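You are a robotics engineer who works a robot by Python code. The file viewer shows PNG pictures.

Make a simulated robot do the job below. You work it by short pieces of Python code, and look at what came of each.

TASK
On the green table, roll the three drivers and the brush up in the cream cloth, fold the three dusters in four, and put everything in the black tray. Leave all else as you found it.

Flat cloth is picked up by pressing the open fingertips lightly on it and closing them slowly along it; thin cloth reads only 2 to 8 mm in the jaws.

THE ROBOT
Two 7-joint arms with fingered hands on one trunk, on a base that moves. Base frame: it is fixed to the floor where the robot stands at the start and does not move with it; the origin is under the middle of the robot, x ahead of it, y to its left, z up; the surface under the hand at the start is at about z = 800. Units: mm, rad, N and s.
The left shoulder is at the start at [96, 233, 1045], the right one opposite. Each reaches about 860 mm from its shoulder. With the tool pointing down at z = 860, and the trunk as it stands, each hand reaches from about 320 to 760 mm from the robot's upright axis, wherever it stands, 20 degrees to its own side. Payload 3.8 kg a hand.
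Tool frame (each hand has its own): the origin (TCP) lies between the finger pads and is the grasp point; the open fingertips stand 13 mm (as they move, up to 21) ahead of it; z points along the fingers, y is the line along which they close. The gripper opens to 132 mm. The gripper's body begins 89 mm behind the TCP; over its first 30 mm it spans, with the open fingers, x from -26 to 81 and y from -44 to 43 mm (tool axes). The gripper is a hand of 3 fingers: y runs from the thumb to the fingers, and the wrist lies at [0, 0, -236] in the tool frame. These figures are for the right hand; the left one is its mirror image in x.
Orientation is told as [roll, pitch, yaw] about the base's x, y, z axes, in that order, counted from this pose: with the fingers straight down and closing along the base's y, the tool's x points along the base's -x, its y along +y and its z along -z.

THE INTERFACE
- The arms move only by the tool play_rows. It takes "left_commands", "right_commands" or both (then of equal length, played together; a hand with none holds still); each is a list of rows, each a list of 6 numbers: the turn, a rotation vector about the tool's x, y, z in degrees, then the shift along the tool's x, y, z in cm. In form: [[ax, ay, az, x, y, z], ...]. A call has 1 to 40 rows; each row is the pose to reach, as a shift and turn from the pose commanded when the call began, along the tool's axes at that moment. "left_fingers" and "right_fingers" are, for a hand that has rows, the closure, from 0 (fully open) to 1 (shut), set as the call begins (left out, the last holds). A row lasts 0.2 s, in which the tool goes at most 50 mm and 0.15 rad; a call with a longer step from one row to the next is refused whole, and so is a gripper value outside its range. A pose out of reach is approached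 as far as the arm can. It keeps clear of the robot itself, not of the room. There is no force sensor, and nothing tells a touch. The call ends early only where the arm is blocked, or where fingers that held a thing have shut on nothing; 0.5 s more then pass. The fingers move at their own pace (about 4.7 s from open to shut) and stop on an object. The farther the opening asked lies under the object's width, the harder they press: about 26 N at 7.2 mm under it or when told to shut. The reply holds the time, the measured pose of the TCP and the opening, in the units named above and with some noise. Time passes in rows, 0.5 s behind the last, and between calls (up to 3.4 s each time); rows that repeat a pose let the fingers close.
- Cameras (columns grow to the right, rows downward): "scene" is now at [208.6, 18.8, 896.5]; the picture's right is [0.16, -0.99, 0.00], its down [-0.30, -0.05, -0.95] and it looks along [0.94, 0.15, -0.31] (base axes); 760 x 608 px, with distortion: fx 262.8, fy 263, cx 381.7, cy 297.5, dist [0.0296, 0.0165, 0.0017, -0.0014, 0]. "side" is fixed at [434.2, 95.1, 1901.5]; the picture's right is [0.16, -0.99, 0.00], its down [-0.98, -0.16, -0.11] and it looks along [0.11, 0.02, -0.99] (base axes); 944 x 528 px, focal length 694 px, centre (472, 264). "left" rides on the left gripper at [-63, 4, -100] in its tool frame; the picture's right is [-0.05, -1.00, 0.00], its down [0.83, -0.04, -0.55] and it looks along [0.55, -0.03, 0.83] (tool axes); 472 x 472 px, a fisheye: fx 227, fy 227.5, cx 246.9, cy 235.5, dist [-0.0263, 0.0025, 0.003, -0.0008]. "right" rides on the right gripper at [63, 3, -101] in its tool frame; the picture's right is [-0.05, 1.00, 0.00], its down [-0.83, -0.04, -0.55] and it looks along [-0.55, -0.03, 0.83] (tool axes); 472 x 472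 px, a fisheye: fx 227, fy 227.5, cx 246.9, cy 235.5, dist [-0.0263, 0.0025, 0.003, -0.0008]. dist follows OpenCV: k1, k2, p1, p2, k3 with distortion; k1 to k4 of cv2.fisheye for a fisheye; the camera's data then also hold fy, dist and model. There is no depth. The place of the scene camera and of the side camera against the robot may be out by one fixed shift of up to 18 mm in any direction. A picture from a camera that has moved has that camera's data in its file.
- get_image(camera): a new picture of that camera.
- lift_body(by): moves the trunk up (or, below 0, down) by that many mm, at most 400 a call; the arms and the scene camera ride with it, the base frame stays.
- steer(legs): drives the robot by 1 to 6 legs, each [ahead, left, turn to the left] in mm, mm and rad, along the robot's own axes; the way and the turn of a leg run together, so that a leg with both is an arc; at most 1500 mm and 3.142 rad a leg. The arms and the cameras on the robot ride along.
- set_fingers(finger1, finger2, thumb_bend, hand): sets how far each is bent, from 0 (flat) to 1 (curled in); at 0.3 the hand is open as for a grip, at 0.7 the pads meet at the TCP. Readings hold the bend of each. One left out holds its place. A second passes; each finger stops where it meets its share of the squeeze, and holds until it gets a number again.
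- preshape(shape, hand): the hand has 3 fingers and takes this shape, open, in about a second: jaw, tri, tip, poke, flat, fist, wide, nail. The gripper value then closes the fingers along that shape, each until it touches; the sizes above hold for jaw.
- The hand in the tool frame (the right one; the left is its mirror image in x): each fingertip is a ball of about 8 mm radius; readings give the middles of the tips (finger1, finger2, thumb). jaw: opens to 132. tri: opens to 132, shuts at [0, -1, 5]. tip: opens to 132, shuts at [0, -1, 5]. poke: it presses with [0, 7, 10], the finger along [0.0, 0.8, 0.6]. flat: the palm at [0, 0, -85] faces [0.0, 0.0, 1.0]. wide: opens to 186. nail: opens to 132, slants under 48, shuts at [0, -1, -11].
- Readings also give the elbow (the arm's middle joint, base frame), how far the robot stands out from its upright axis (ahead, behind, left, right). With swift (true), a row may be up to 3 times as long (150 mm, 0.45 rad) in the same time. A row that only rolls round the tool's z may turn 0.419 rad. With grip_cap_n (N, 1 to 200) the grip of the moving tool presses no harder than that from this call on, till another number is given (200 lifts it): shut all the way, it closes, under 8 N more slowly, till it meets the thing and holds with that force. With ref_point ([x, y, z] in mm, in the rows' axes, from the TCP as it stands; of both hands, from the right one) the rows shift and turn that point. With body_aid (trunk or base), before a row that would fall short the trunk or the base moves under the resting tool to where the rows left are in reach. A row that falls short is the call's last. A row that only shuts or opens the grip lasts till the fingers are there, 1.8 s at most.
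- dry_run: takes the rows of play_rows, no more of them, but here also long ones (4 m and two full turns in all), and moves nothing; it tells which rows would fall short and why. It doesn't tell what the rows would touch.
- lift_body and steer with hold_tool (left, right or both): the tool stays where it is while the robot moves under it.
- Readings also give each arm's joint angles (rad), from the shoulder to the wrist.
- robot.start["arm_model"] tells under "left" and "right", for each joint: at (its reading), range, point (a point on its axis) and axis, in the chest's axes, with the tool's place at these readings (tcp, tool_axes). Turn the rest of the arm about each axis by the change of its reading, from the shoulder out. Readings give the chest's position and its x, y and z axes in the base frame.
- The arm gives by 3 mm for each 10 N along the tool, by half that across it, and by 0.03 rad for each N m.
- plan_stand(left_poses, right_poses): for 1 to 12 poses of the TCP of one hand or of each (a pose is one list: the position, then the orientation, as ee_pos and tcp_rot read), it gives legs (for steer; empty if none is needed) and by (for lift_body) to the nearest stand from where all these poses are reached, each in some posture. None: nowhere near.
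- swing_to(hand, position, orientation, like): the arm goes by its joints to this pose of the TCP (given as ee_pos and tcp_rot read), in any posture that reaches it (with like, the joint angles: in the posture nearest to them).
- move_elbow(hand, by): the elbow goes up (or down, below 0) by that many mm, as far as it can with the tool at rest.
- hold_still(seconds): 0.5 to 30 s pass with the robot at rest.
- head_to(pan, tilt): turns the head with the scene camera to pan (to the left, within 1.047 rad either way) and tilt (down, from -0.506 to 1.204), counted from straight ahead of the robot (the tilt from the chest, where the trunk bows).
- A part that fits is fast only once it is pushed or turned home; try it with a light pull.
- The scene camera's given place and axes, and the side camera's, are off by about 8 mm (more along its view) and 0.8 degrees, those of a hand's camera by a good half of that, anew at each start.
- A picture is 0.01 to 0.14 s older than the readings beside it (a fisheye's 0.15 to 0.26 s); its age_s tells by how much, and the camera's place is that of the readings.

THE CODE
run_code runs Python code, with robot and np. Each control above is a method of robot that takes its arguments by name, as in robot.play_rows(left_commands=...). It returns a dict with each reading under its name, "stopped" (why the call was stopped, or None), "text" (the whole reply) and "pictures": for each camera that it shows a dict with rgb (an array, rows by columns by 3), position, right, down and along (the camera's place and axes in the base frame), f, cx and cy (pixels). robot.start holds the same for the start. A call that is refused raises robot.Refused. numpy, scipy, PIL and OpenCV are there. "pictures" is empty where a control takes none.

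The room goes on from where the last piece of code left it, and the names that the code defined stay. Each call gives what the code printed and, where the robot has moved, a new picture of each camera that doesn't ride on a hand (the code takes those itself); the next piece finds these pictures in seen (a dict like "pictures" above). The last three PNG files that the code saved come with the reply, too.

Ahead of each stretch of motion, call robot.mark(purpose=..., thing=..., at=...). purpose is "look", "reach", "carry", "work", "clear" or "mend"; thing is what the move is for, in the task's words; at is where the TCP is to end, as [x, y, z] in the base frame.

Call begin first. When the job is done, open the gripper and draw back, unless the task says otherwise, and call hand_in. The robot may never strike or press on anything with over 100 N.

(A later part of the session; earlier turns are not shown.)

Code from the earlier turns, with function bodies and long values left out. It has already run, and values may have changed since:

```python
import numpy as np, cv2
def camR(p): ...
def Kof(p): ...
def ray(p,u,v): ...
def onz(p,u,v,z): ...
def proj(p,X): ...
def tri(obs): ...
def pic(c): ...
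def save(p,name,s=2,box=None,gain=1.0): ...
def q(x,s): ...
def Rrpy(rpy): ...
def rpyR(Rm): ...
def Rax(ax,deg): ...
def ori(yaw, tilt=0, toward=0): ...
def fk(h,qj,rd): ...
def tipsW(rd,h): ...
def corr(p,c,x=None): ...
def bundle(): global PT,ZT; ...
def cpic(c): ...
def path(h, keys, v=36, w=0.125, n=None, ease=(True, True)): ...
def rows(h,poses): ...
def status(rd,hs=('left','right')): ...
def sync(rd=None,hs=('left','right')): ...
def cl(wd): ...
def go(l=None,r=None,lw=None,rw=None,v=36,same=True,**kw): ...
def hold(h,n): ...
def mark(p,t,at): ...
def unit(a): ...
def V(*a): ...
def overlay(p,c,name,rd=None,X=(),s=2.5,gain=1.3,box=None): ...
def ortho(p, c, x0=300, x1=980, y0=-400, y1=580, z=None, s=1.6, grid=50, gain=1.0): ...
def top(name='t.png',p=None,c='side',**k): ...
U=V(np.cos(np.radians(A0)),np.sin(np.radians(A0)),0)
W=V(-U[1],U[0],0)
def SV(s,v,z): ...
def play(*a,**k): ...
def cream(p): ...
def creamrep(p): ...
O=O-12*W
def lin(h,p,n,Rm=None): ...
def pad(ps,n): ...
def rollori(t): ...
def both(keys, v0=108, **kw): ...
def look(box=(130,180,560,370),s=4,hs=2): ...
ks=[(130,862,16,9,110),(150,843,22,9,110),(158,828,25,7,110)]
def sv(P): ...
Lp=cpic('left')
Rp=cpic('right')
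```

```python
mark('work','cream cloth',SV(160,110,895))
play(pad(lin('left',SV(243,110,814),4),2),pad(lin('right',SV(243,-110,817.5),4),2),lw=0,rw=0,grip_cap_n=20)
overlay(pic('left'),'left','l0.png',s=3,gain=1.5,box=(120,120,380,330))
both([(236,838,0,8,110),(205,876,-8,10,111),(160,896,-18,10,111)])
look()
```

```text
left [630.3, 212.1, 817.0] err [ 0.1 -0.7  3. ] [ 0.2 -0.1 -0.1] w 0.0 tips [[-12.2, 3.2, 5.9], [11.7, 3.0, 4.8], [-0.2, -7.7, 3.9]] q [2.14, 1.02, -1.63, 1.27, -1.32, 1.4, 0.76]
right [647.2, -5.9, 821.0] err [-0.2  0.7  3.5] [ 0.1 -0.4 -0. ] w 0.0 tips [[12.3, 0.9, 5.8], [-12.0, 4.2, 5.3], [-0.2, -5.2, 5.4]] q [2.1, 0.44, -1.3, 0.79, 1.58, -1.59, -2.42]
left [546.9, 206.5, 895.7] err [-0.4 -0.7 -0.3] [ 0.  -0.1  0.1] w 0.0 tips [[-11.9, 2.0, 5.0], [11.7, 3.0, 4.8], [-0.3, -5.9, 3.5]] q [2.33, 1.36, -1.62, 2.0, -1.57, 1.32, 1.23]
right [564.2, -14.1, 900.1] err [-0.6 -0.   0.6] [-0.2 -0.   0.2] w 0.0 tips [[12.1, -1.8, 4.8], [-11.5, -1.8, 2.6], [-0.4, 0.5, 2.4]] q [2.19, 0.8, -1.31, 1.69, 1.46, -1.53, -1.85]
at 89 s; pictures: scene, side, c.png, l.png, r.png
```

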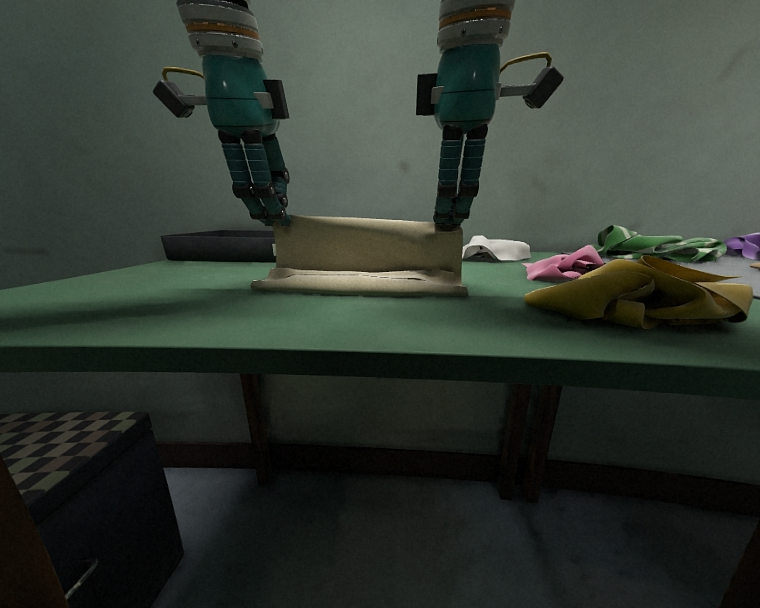

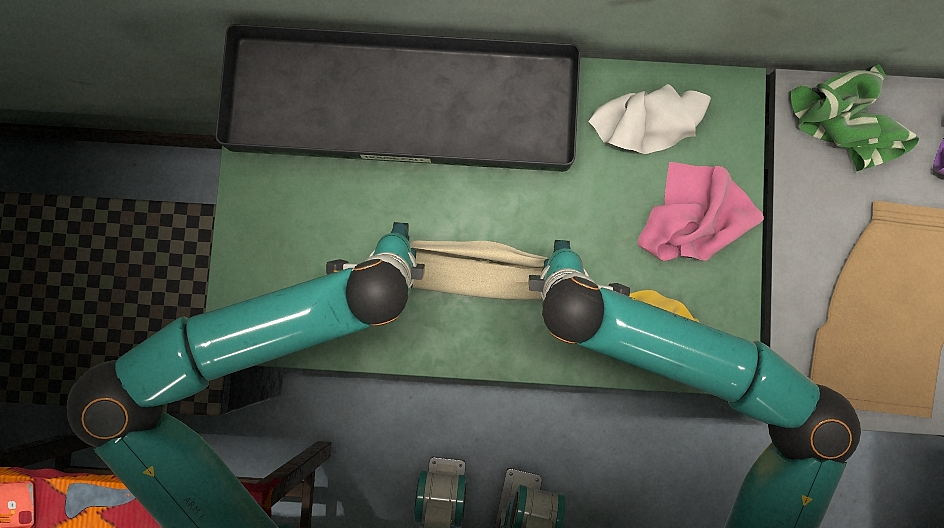

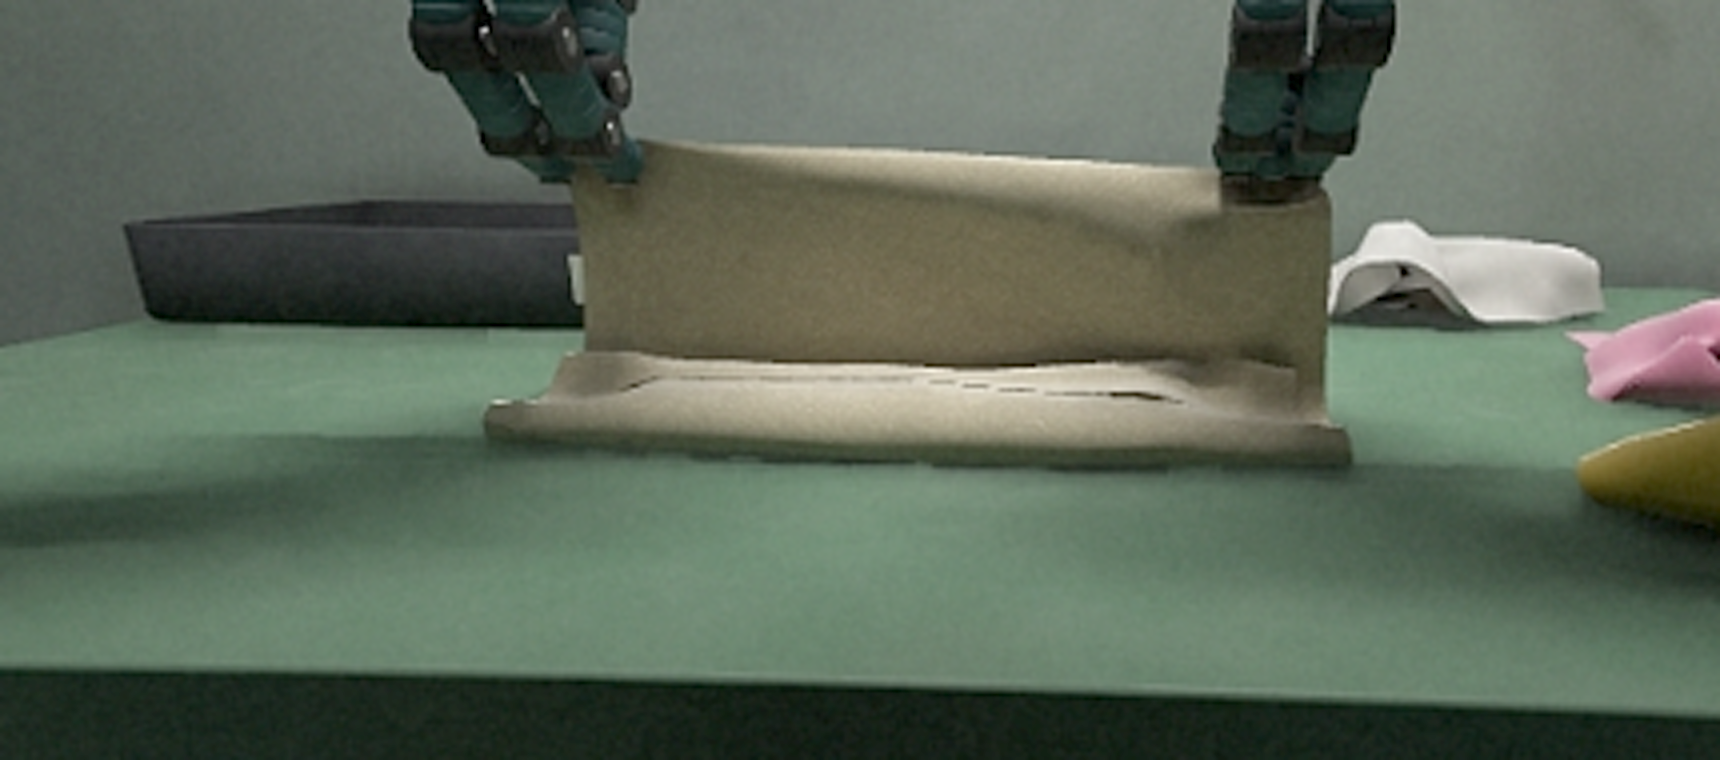

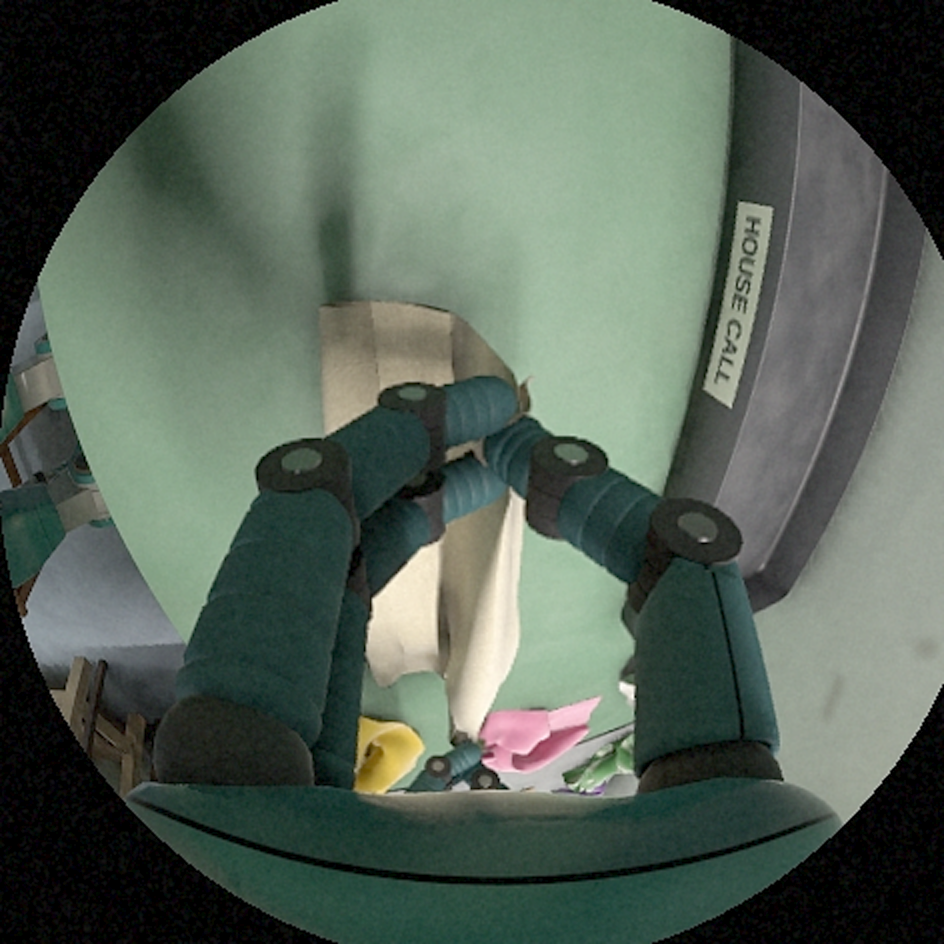

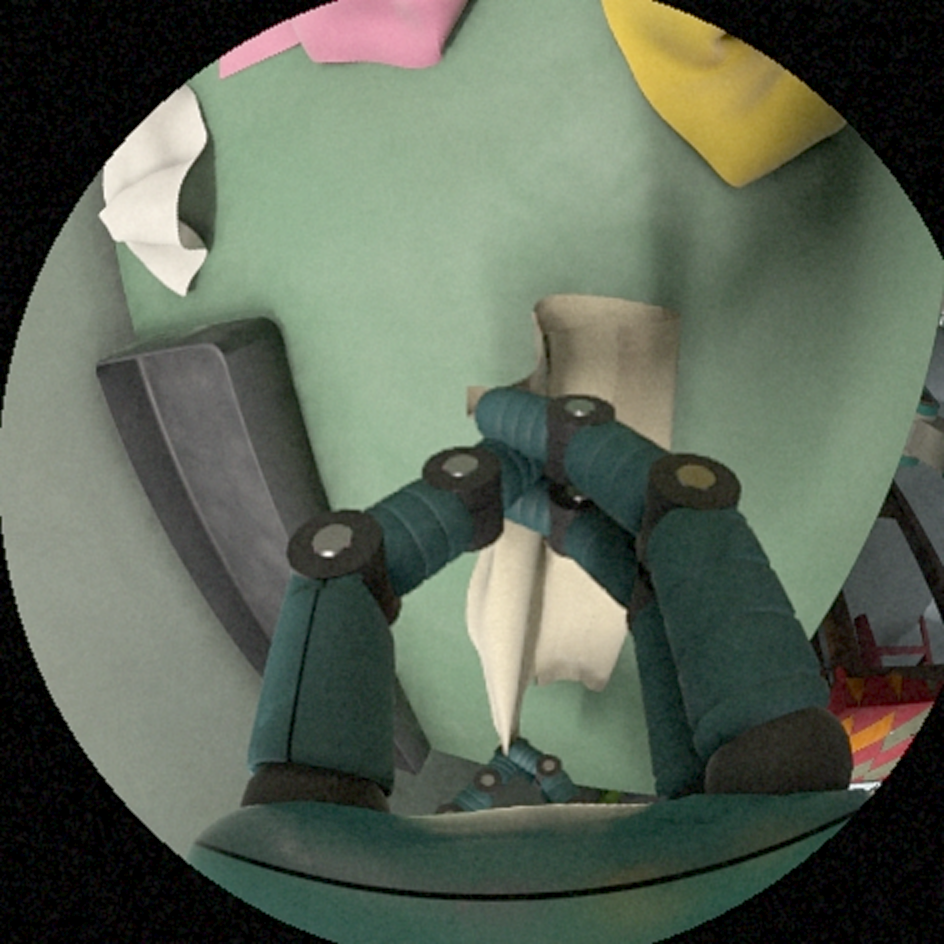

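```python
mark('mend','cream cloth',SV(243,110,818))
both([(205,874,-8,14,111),(234,838,-2,12,110),(243,819,0,8,110)],quiet=True)
play(hold('left',3),hold('right',3),lw=22,rw=22,quiet=True)
both([(236,840,0,10,109),(190,848,0,16,108),(160,838,0,12,108)])
look(hs=2.5)
top('c.png',x0=440,x1=720,y0=-120,y1=300,s=3,z=812)
```

```text
left [547.7, 204.3, 837.9] err [ 0.1  0.  -0.1] [-0.1 -0.3 -0. ] w 20.8 tips [[-12.1, 20.3, 6.2], [12.2, 18.8, 5.3], [0.2, -20.4, 4.3]] q [2.22, 1.22, -1.65, 1.71, -1.33, 1.37, 1.0]
right [564.5, -11.0, 841.8] err [-0.   0.1  0.3] [ 0.  -0.4  0.3] w 21.6 tips [[12.4, 18.7, 4.9], [-11.7, 19.3, 4.5], [0.0, -20.2, 4.1]] q [2.09, 0.67, -1.3, 1.37, 1.63, -1.6, -2.07]
at 95 s; pictures: scene, side, l.png, r.png, c.png
```

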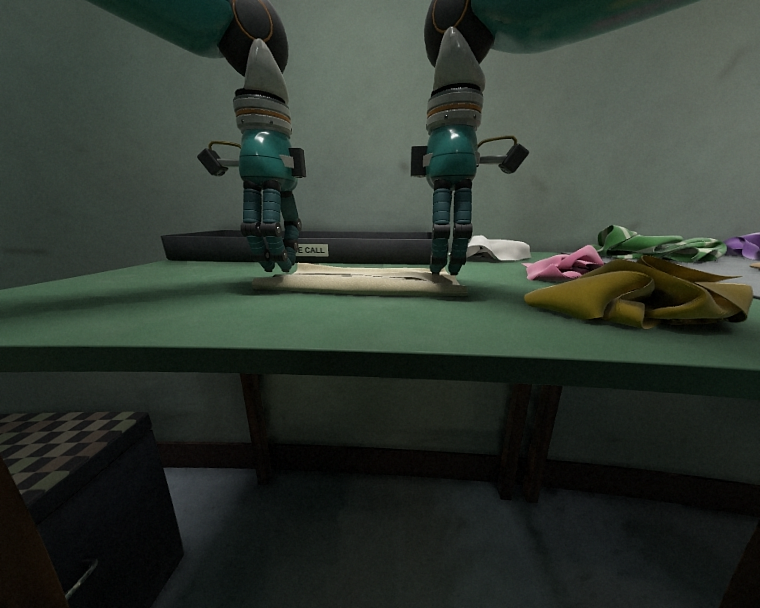

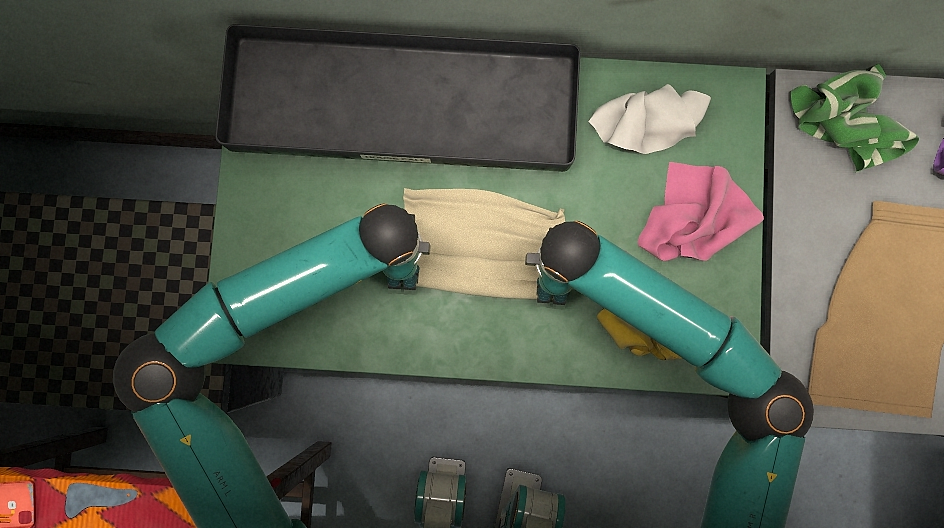

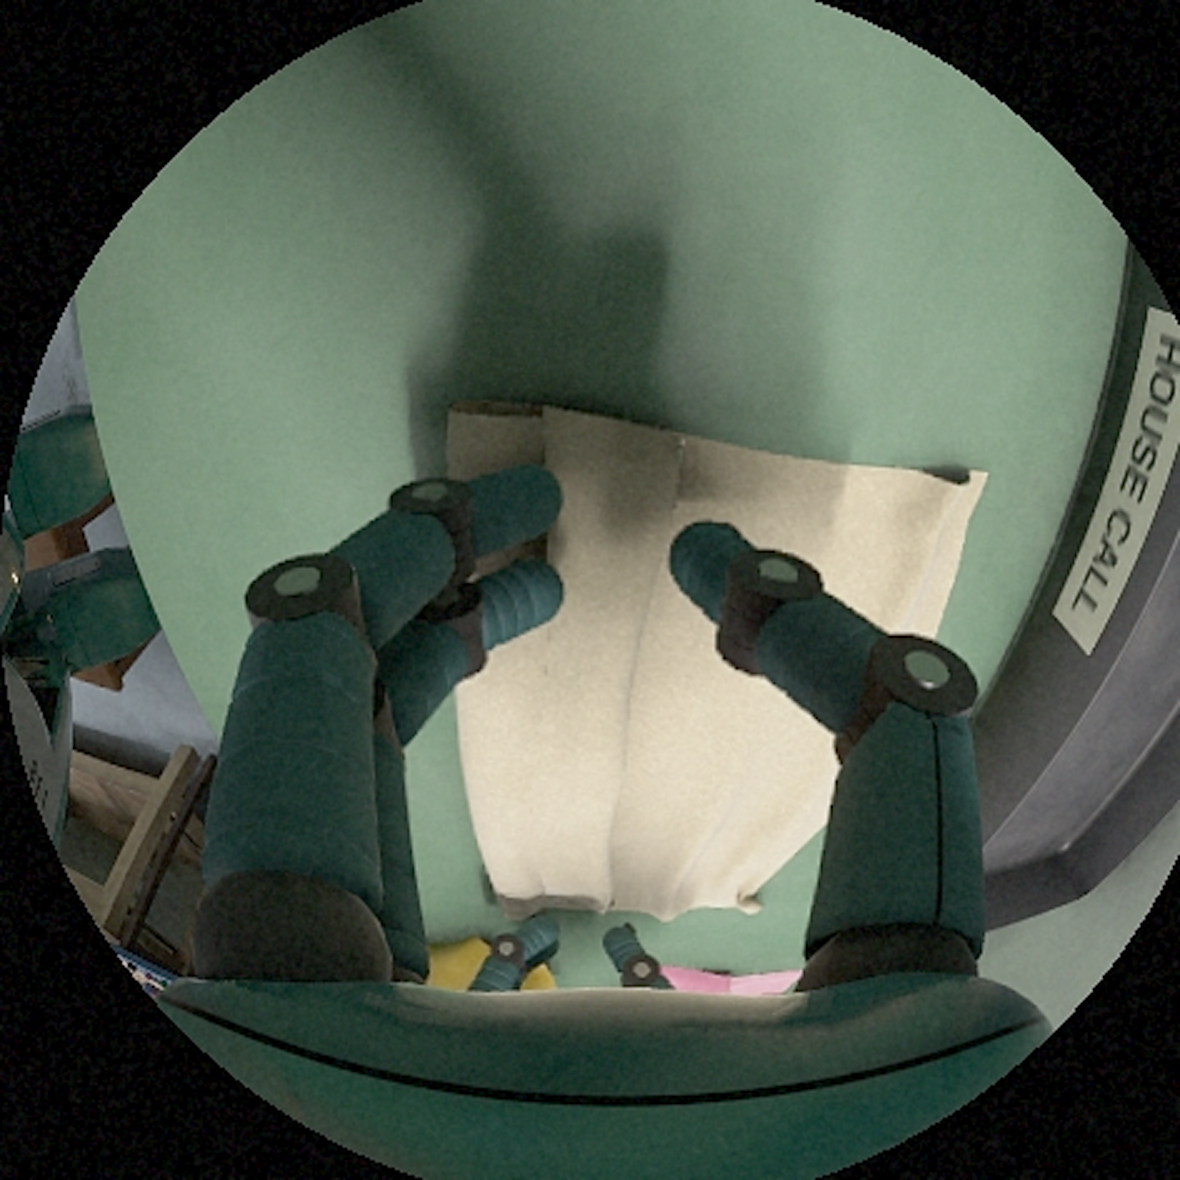

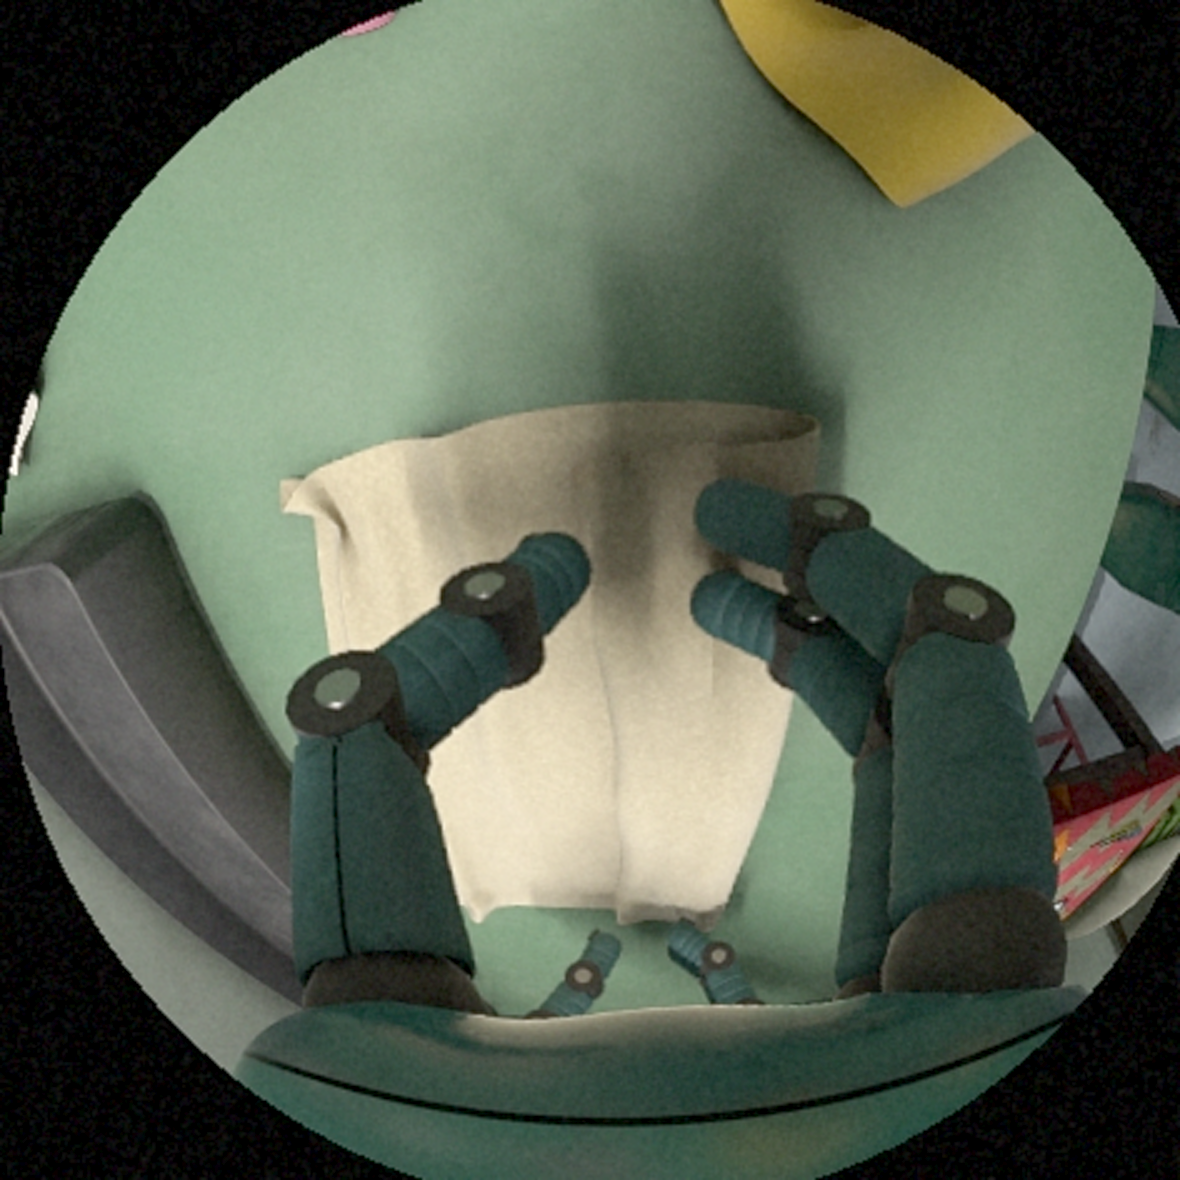

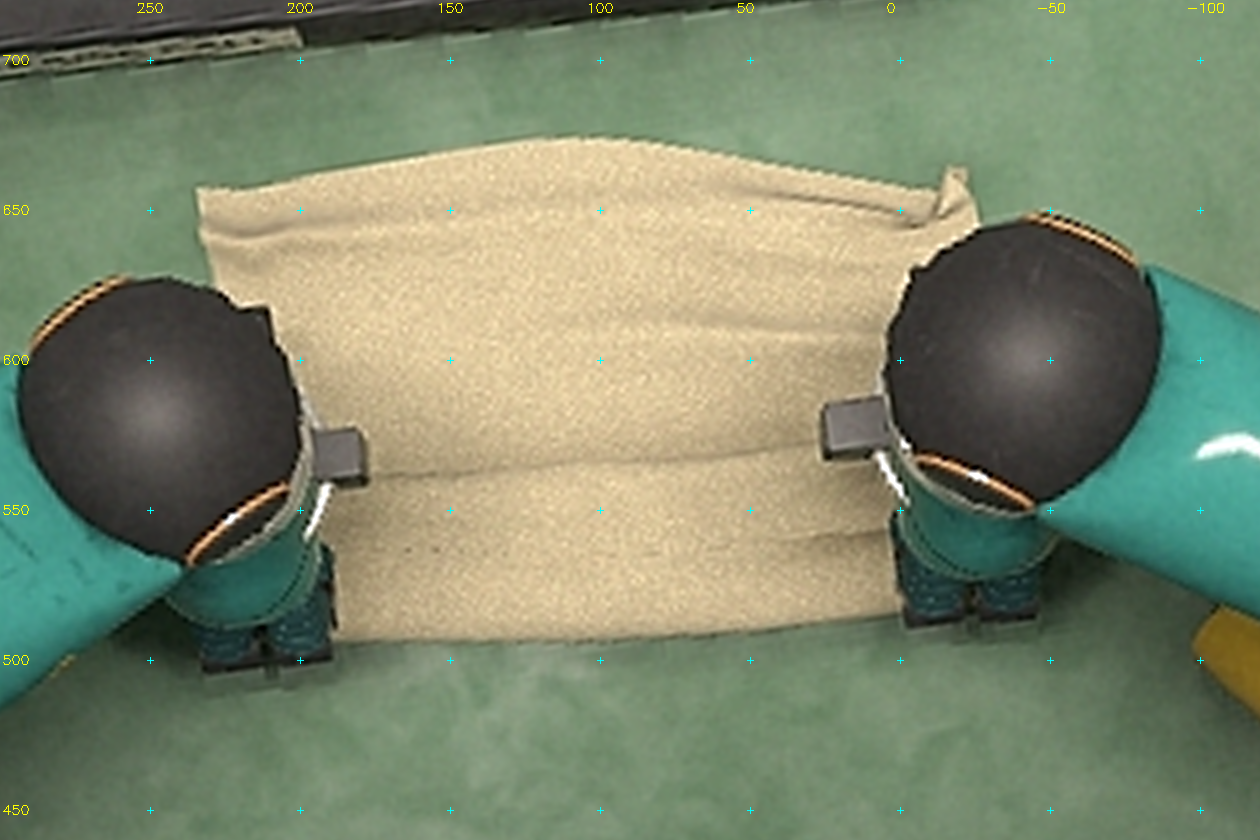

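```python
Lp=cpic('left');Rp=cpic('right')
print('L hem edge',[sv(onz(Lp,*q(u,2.5),807)) for u in[(545,410),(548,560)]],'apex',[sv(onz(Lp,*q(u,2.5),807)) for u in[(683,440),(650,590)]])
print('R hem edge',[sv(onz(Rp,*q(u,2.5),810)) for u in[(712,450),(712,690)]],'apex',[sv(onz(Rp,*q(u,2.5),810)) for u in[(570,490),(600,640)]])
mark('mend','cream cloth',SV(165,111,822))
go(l=[(SV(162,111,830),rollori(-16),8),(SV(164,111,822.3),rollori(-20),5)],r=[(SV(165,-109,833.5),rollori(-16),8),(SV(167,-109,825.8),rollori(-20),5)])
overlay(pic('left'),'left','l.png',s=3,gain=1.5,box=(120,120,380,330));overlay(pic('right'),'right','r.png',s=3,gain=1.5,box=(120,120,380,330))
```

```text
L hem edge [array([142.7, 131.2, 807. ]), array([143.7,  89.2, 807. ])] apex [array([176.5, 125.4, 807. ]), array([172.3,  81. , 807. ])]
R hem edge [array([ 143.8, -124.2,  810. ]), array([140.8, -43.3, 810. ])] apex [array([ 180.1, -114.7,  810. ]), array([175.8, -65.8, 810. ])]
left [550.9, 206.6, 823.1] err [-0.4 -1.   0.8] [-0.2 -0.2  0.1] w 20.8 tips [[-12.1, 18.6, 5.3], [12.2, 18.8, 5.3], [0.2, -20.4, 4.3]] q [2.2, 1.33, -1.69, 2.04, -1.77, 1.19, 1.34]
right [570.9, -11.8, 826.5] err [-0.7 -0.3  0.7] [-0.2 -0.2  0.1] w 21.6 tips [[12.4, 18.7, 4.9], [-11.7, 19.3, 4.5], [0.0, -20.2, 4.1]] q [2.08, 0.78, -1.39, 1.72, 1.3, -1.42, -1.78]
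at 97 s; pictures: scene, side, l.png, r.png
```

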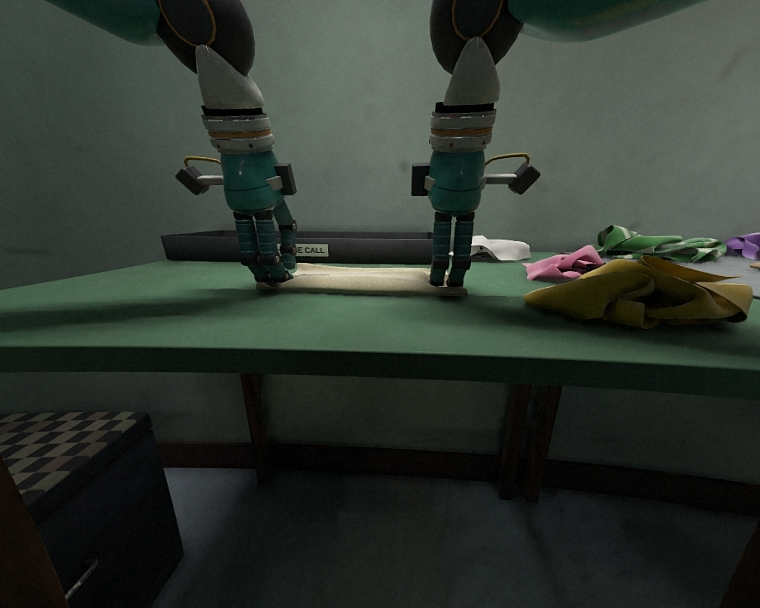

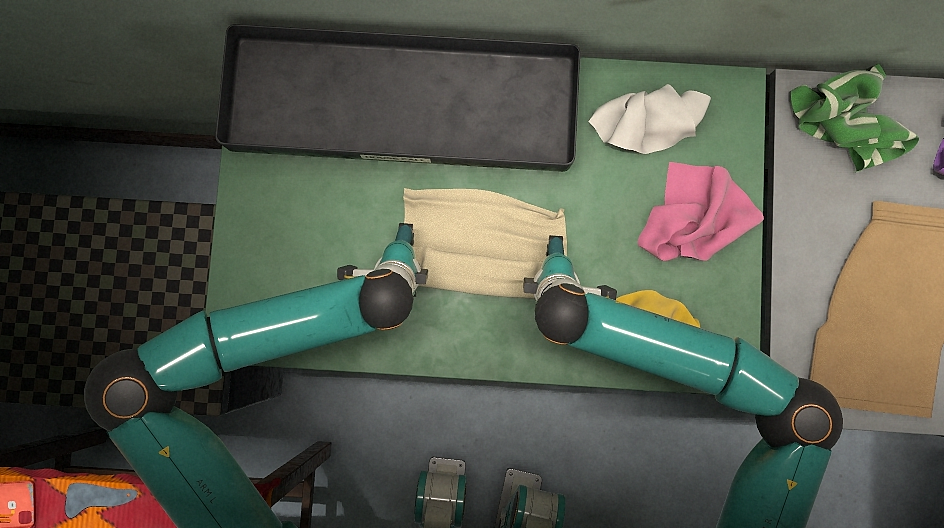

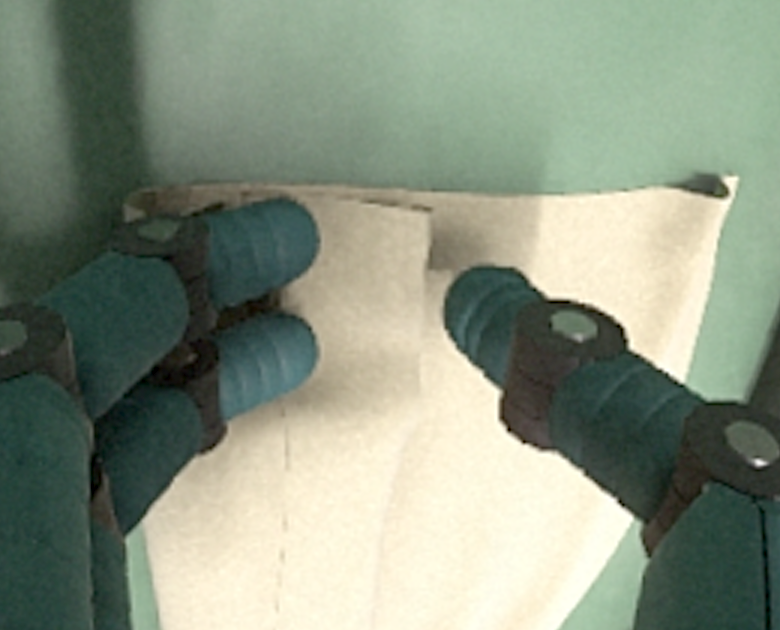

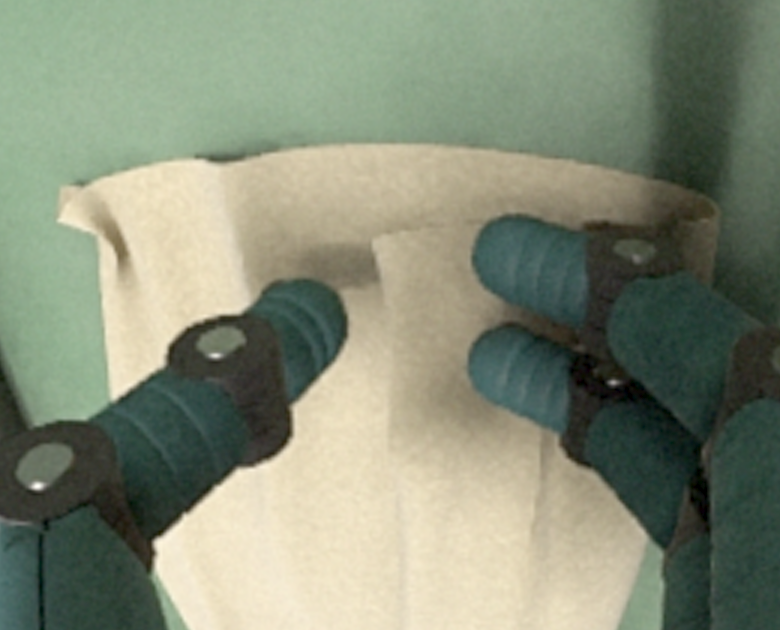

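```python
play(lin('left',SV(184,111,822),5),lin('right',SV(187,-109,825.5),5))
overlay(pic('left'),'left','l.png',s=3,gain=1.5,box=(80,120,380,380));overlay(pic('right'),'right','r.png',s=3,gain=1.5,box=(120,120,420,380))
top('c.png',x0=440,x1=720,y0=-120,y1=300,s=3,z=812)
```

```text
left [571.0, 208.7, 822.1] err [-0.3 -0.4  0.1] [-0.2 -0.1 -0. ] w 22.0 tips [[-12.1, 18.6, 5.3], [11.7, 18.8, 5.8], [0.2, -20.4, 4.3]] q [2.21, 1.3, -1.71, 1.96, -1.74, 1.16, 1.28]
right [590.9, -9.9, 826.5] err [-0.6  0.1  1. ] [-0.1 -0.1  0.1] w 22.2 tips [[12.4, 18.7, 4.9], [-11.7, 19.3, 4.5], [0.0, -20.2, 4.1]] q [2.08, 0.75, -1.39, 1.63, 1.31, -1.4, -1.84]
at 98 s; pictures: scene, side, l.png, r.png, c.png
```

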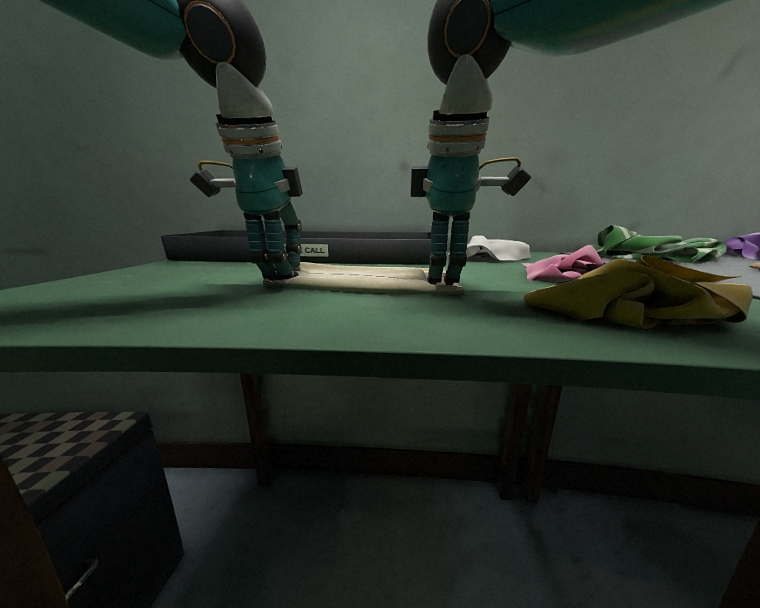

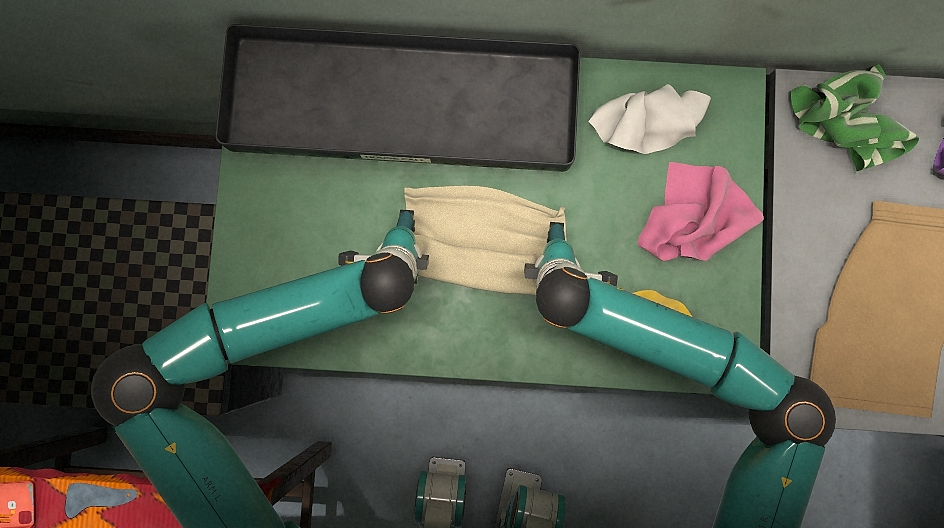

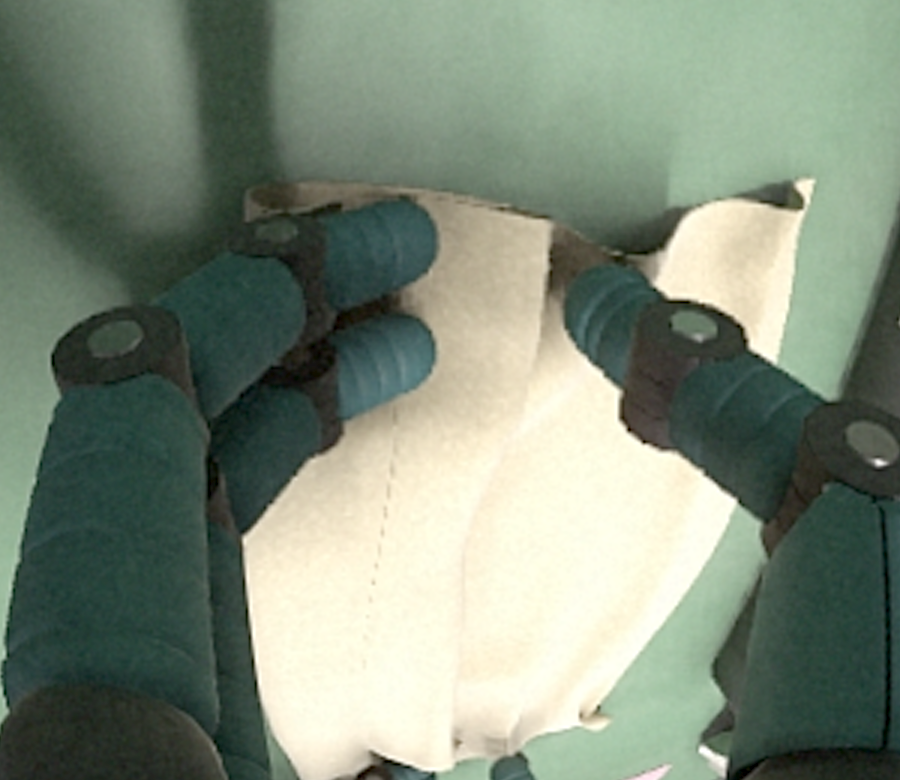

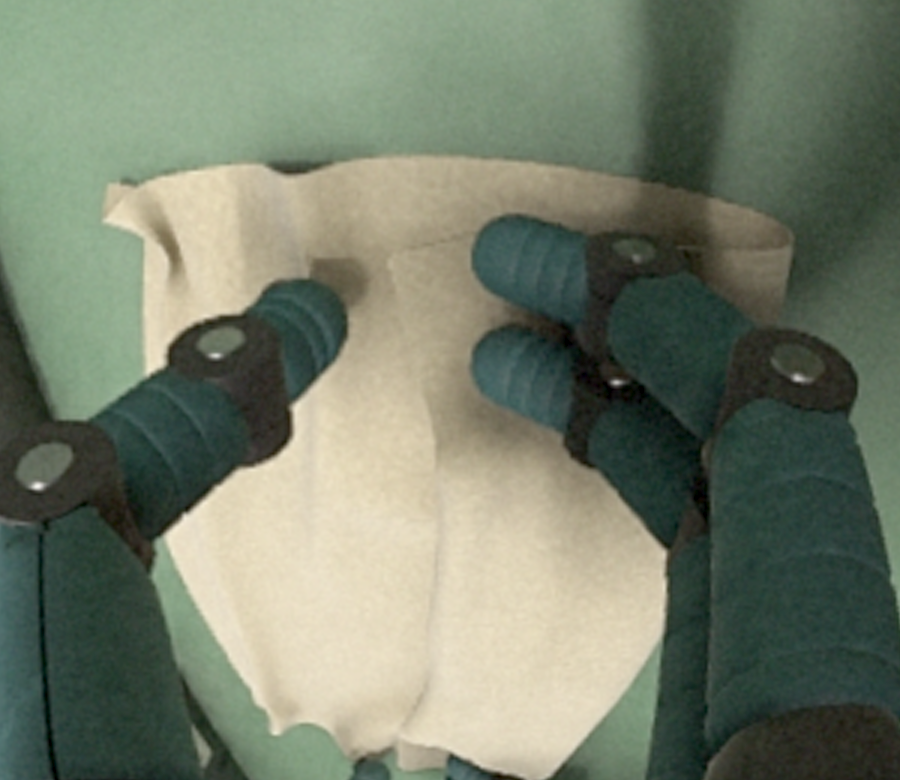

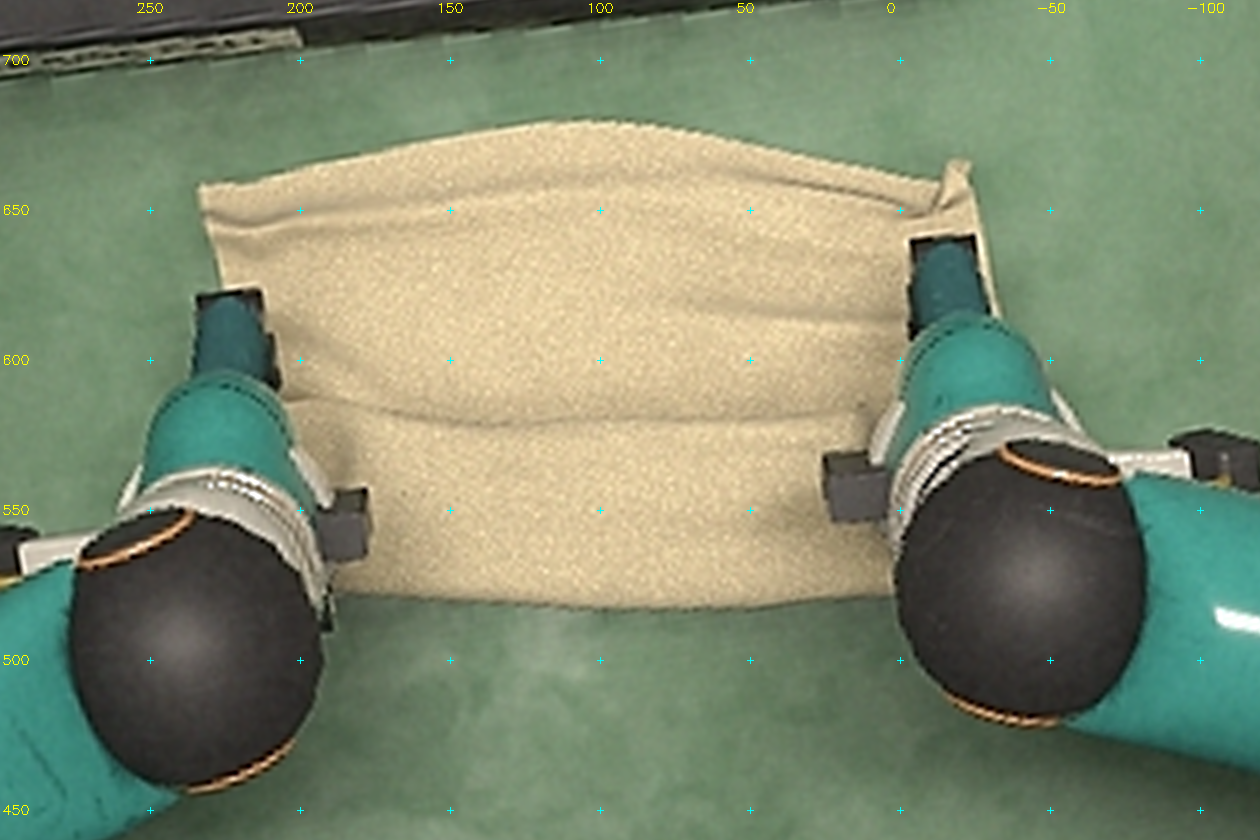

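```python
mark('mend','cream cloth',SV(140,109,817))
play(lin('left',SV(166,111,822),4),lin('right',SV(171,-109,825.5),4),quiet=True)
go(l=[(SV(156,111,828),rollori(-12),6),(SV(140,109,826),rollori(0),6)],r=[(SV(160,-109,831.5),rollori(-12),6),(SV(140,-107,829.5),rollori(0),6)],lw=14,rw=14)
Lp=pic('left');Rp=pic('right')
overlay(Lp,'left','l.png',s=3,gain=1.5,box=(120,120,380,380));overlay(Rp,'right','r.png',s=3,gain=1.5,box=(120,120,380,380))
top('c.png',x0=440,x1=720,y0=-120,y1=300,s=3,z=812)
```

```text
left [527.2, 203.4, 826.6] err [-0.4 -0.3  0.6] [ 0.1 -0.1  0.1] w 13.4 tips [[-12.0, 15.2, 4.6], [11.7, 14.7, 6.0], [-0.1, -15.9, 4.2]] q [2.22, 1.24, -1.68, 1.8, -1.35, 1.34, 1.06]
right [544.0, -11.1, 830.5] err [-0.5  0.5  1. ] [ 0.2 -0.1  0.3] w 14.4 tips [[11.5, 14.8, 4.2], [-11.6, 14.7, 5.2], [0.1, -15.9, 4.3]] q [2.07, 0.7, -1.31, 1.47, 1.63, -1.58, -2.0]
at 101 s; pictures: scene, side, l.png, r.png, c.png
```

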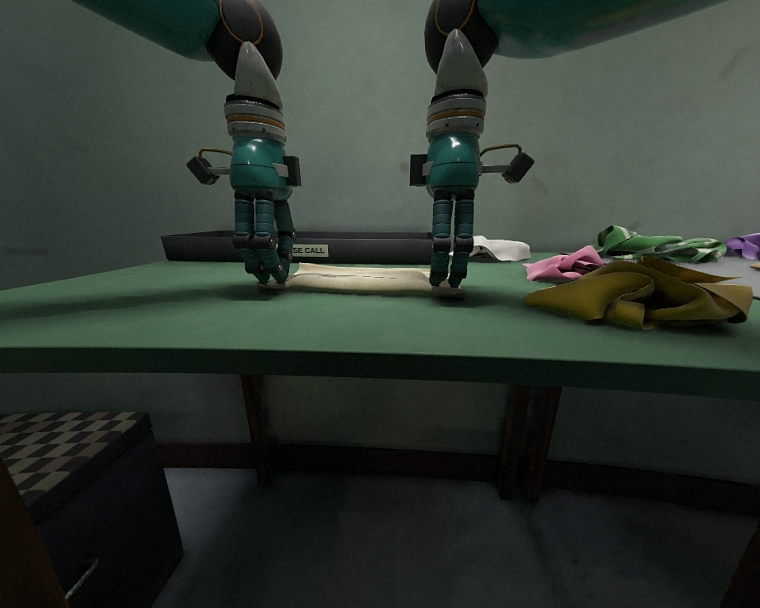

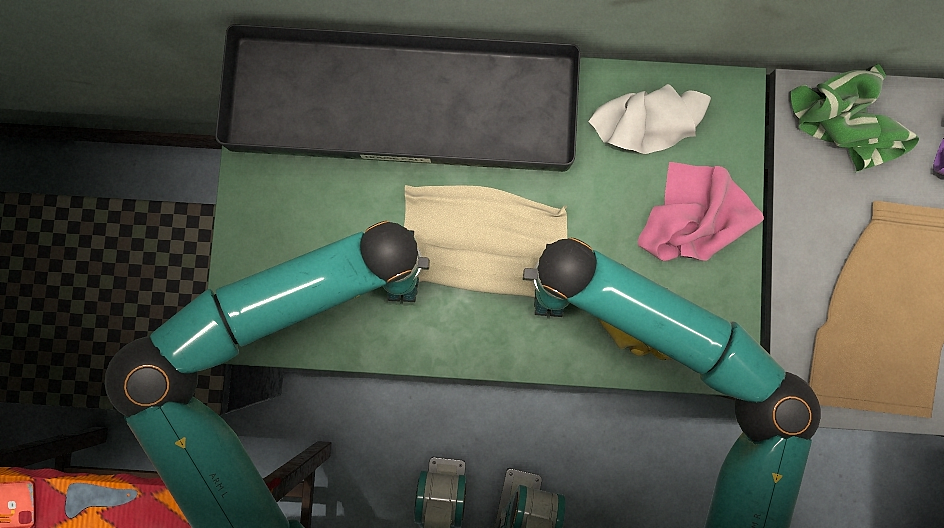

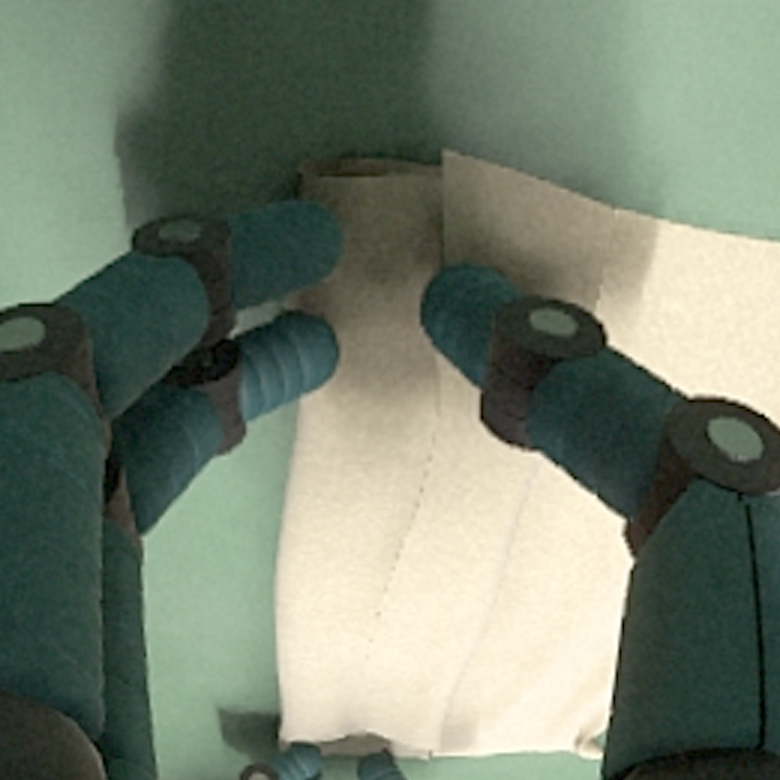

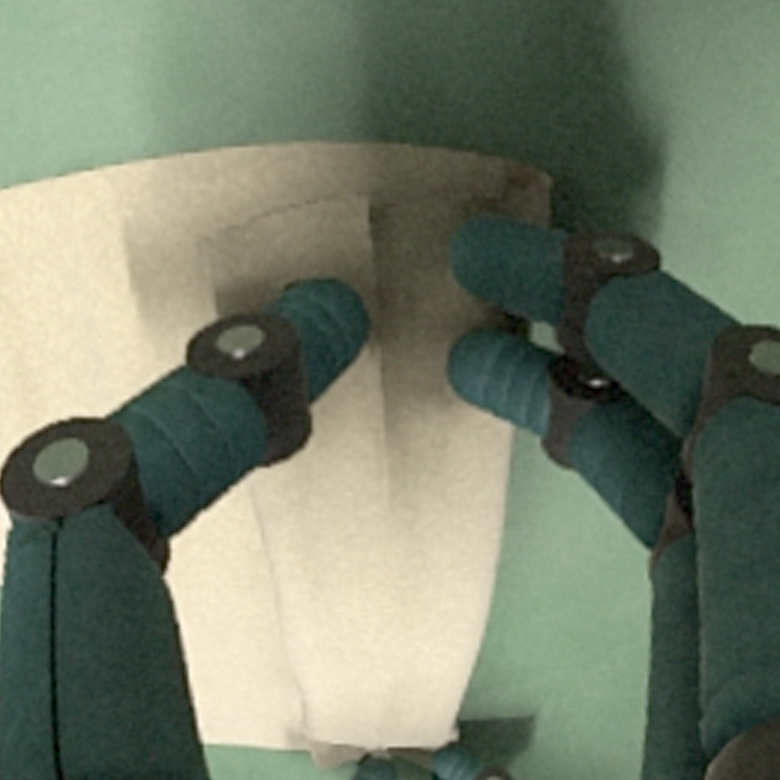

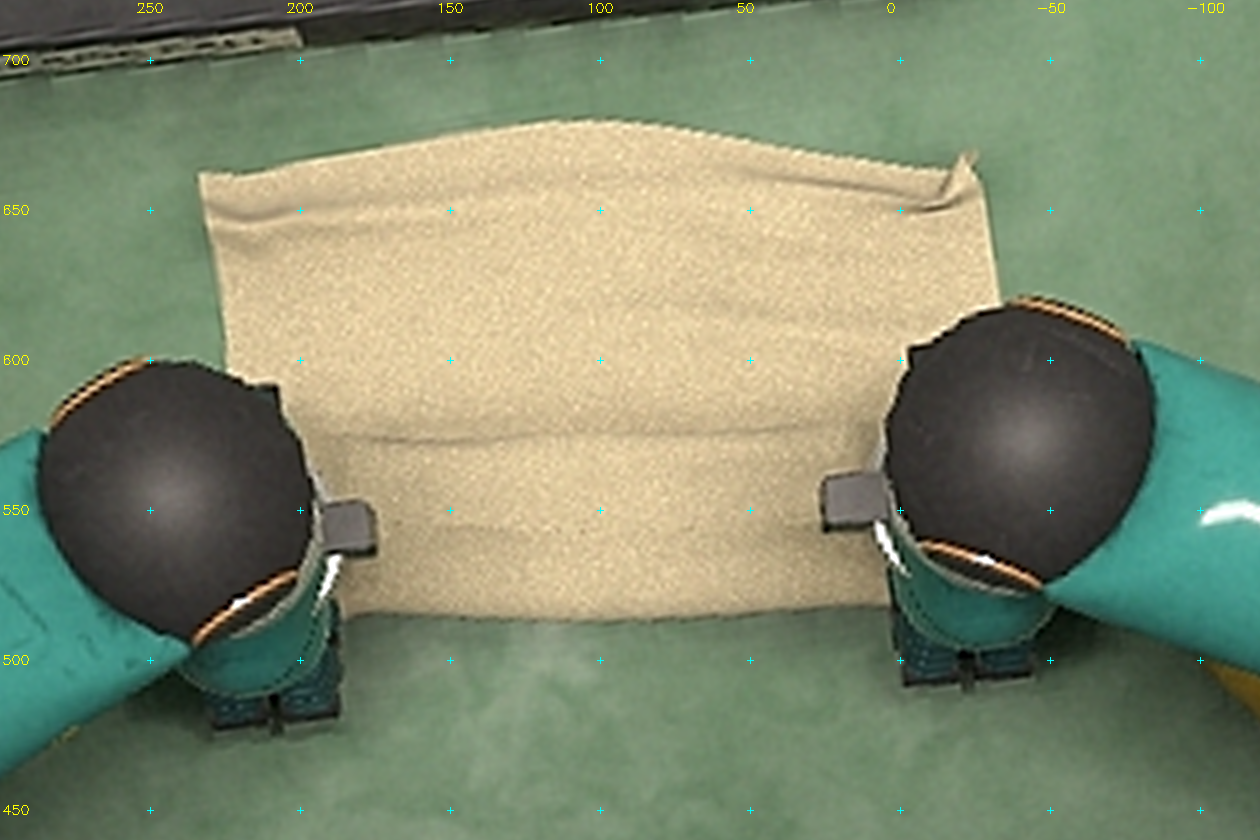

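```python
mark('mend','cream cloth',SV(175,109,816))
go(l=[(SV(146,109,816.2),None,5)],r=[(SV(142.5,-107,819.5),None,5)])
play(lin('left',SV(146+20,109,816.2),7),lin('right',SV(142.5+20,-107,819.5),7),lw=54,rw=54)
Lp=pic('left');Rp=pic('right')
overlay(Lp,'left','l.png',s=3,gain=1.5,box=(100,120,400,380));overlay(Rp,'right','r.png',s=3,gain=1.5,box=(100,120,400,380))
top('c.png',x0=440,x1=720,y0=-120,y1=300,s=3,z=812)
```

```text
left [533.3, 203.9, 816.8] err [-0.2 -0.3  0.6] [ 0.  -0.1  0.1] w 13.2 tips [[-12.0, 15.2, 4.6], [12.2, 14.5, 4.3], [0.2, -15.6, 3.6]] q [2.2, 1.23, -1.69, 1.77, -1.36, 1.32, 1.05]
right [546.7, -11.5, 820.9] err [-0.3 -0.   1.4] [ 0.2 -0.2  0.2] w 14.2 tips [[11.5, 14.8, 4.2], [-11.6, 14.7, 5.2], [0.1, -15.9, 4.3]] q [2.06, 0.69, -1.32, 1.46, 1.62, -1.56, -2.0]
left [553.1, 206.1, 816.3] err [-0.4  0.4  0.1] [ 0.1 -0.1  0.1] w 40.0 tips [[-12.6, 26.5, 3.6], [11.7, 25.1, 3.8], [-0.3, -26.9, 2.7]] q [2.18, 1.19, -1.68, 1.68, -1.35, 1.33, 0.99]
right [566.6, -9.8, 820.3] err [-0.3  0.1  0.8] [ 0.2 -0.1  0.2] w 26.4 tips [[11.9, 15.9, 3.8], [-11.8, 15.8, 4.4], [0.0, -21.1, 3.2]] q [2.06, 0.66, -1.32, 1.35, 1.61, -1.57, -2.07]
at 104 s; pictures: scene, side, l.png, r.png, c.png
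```

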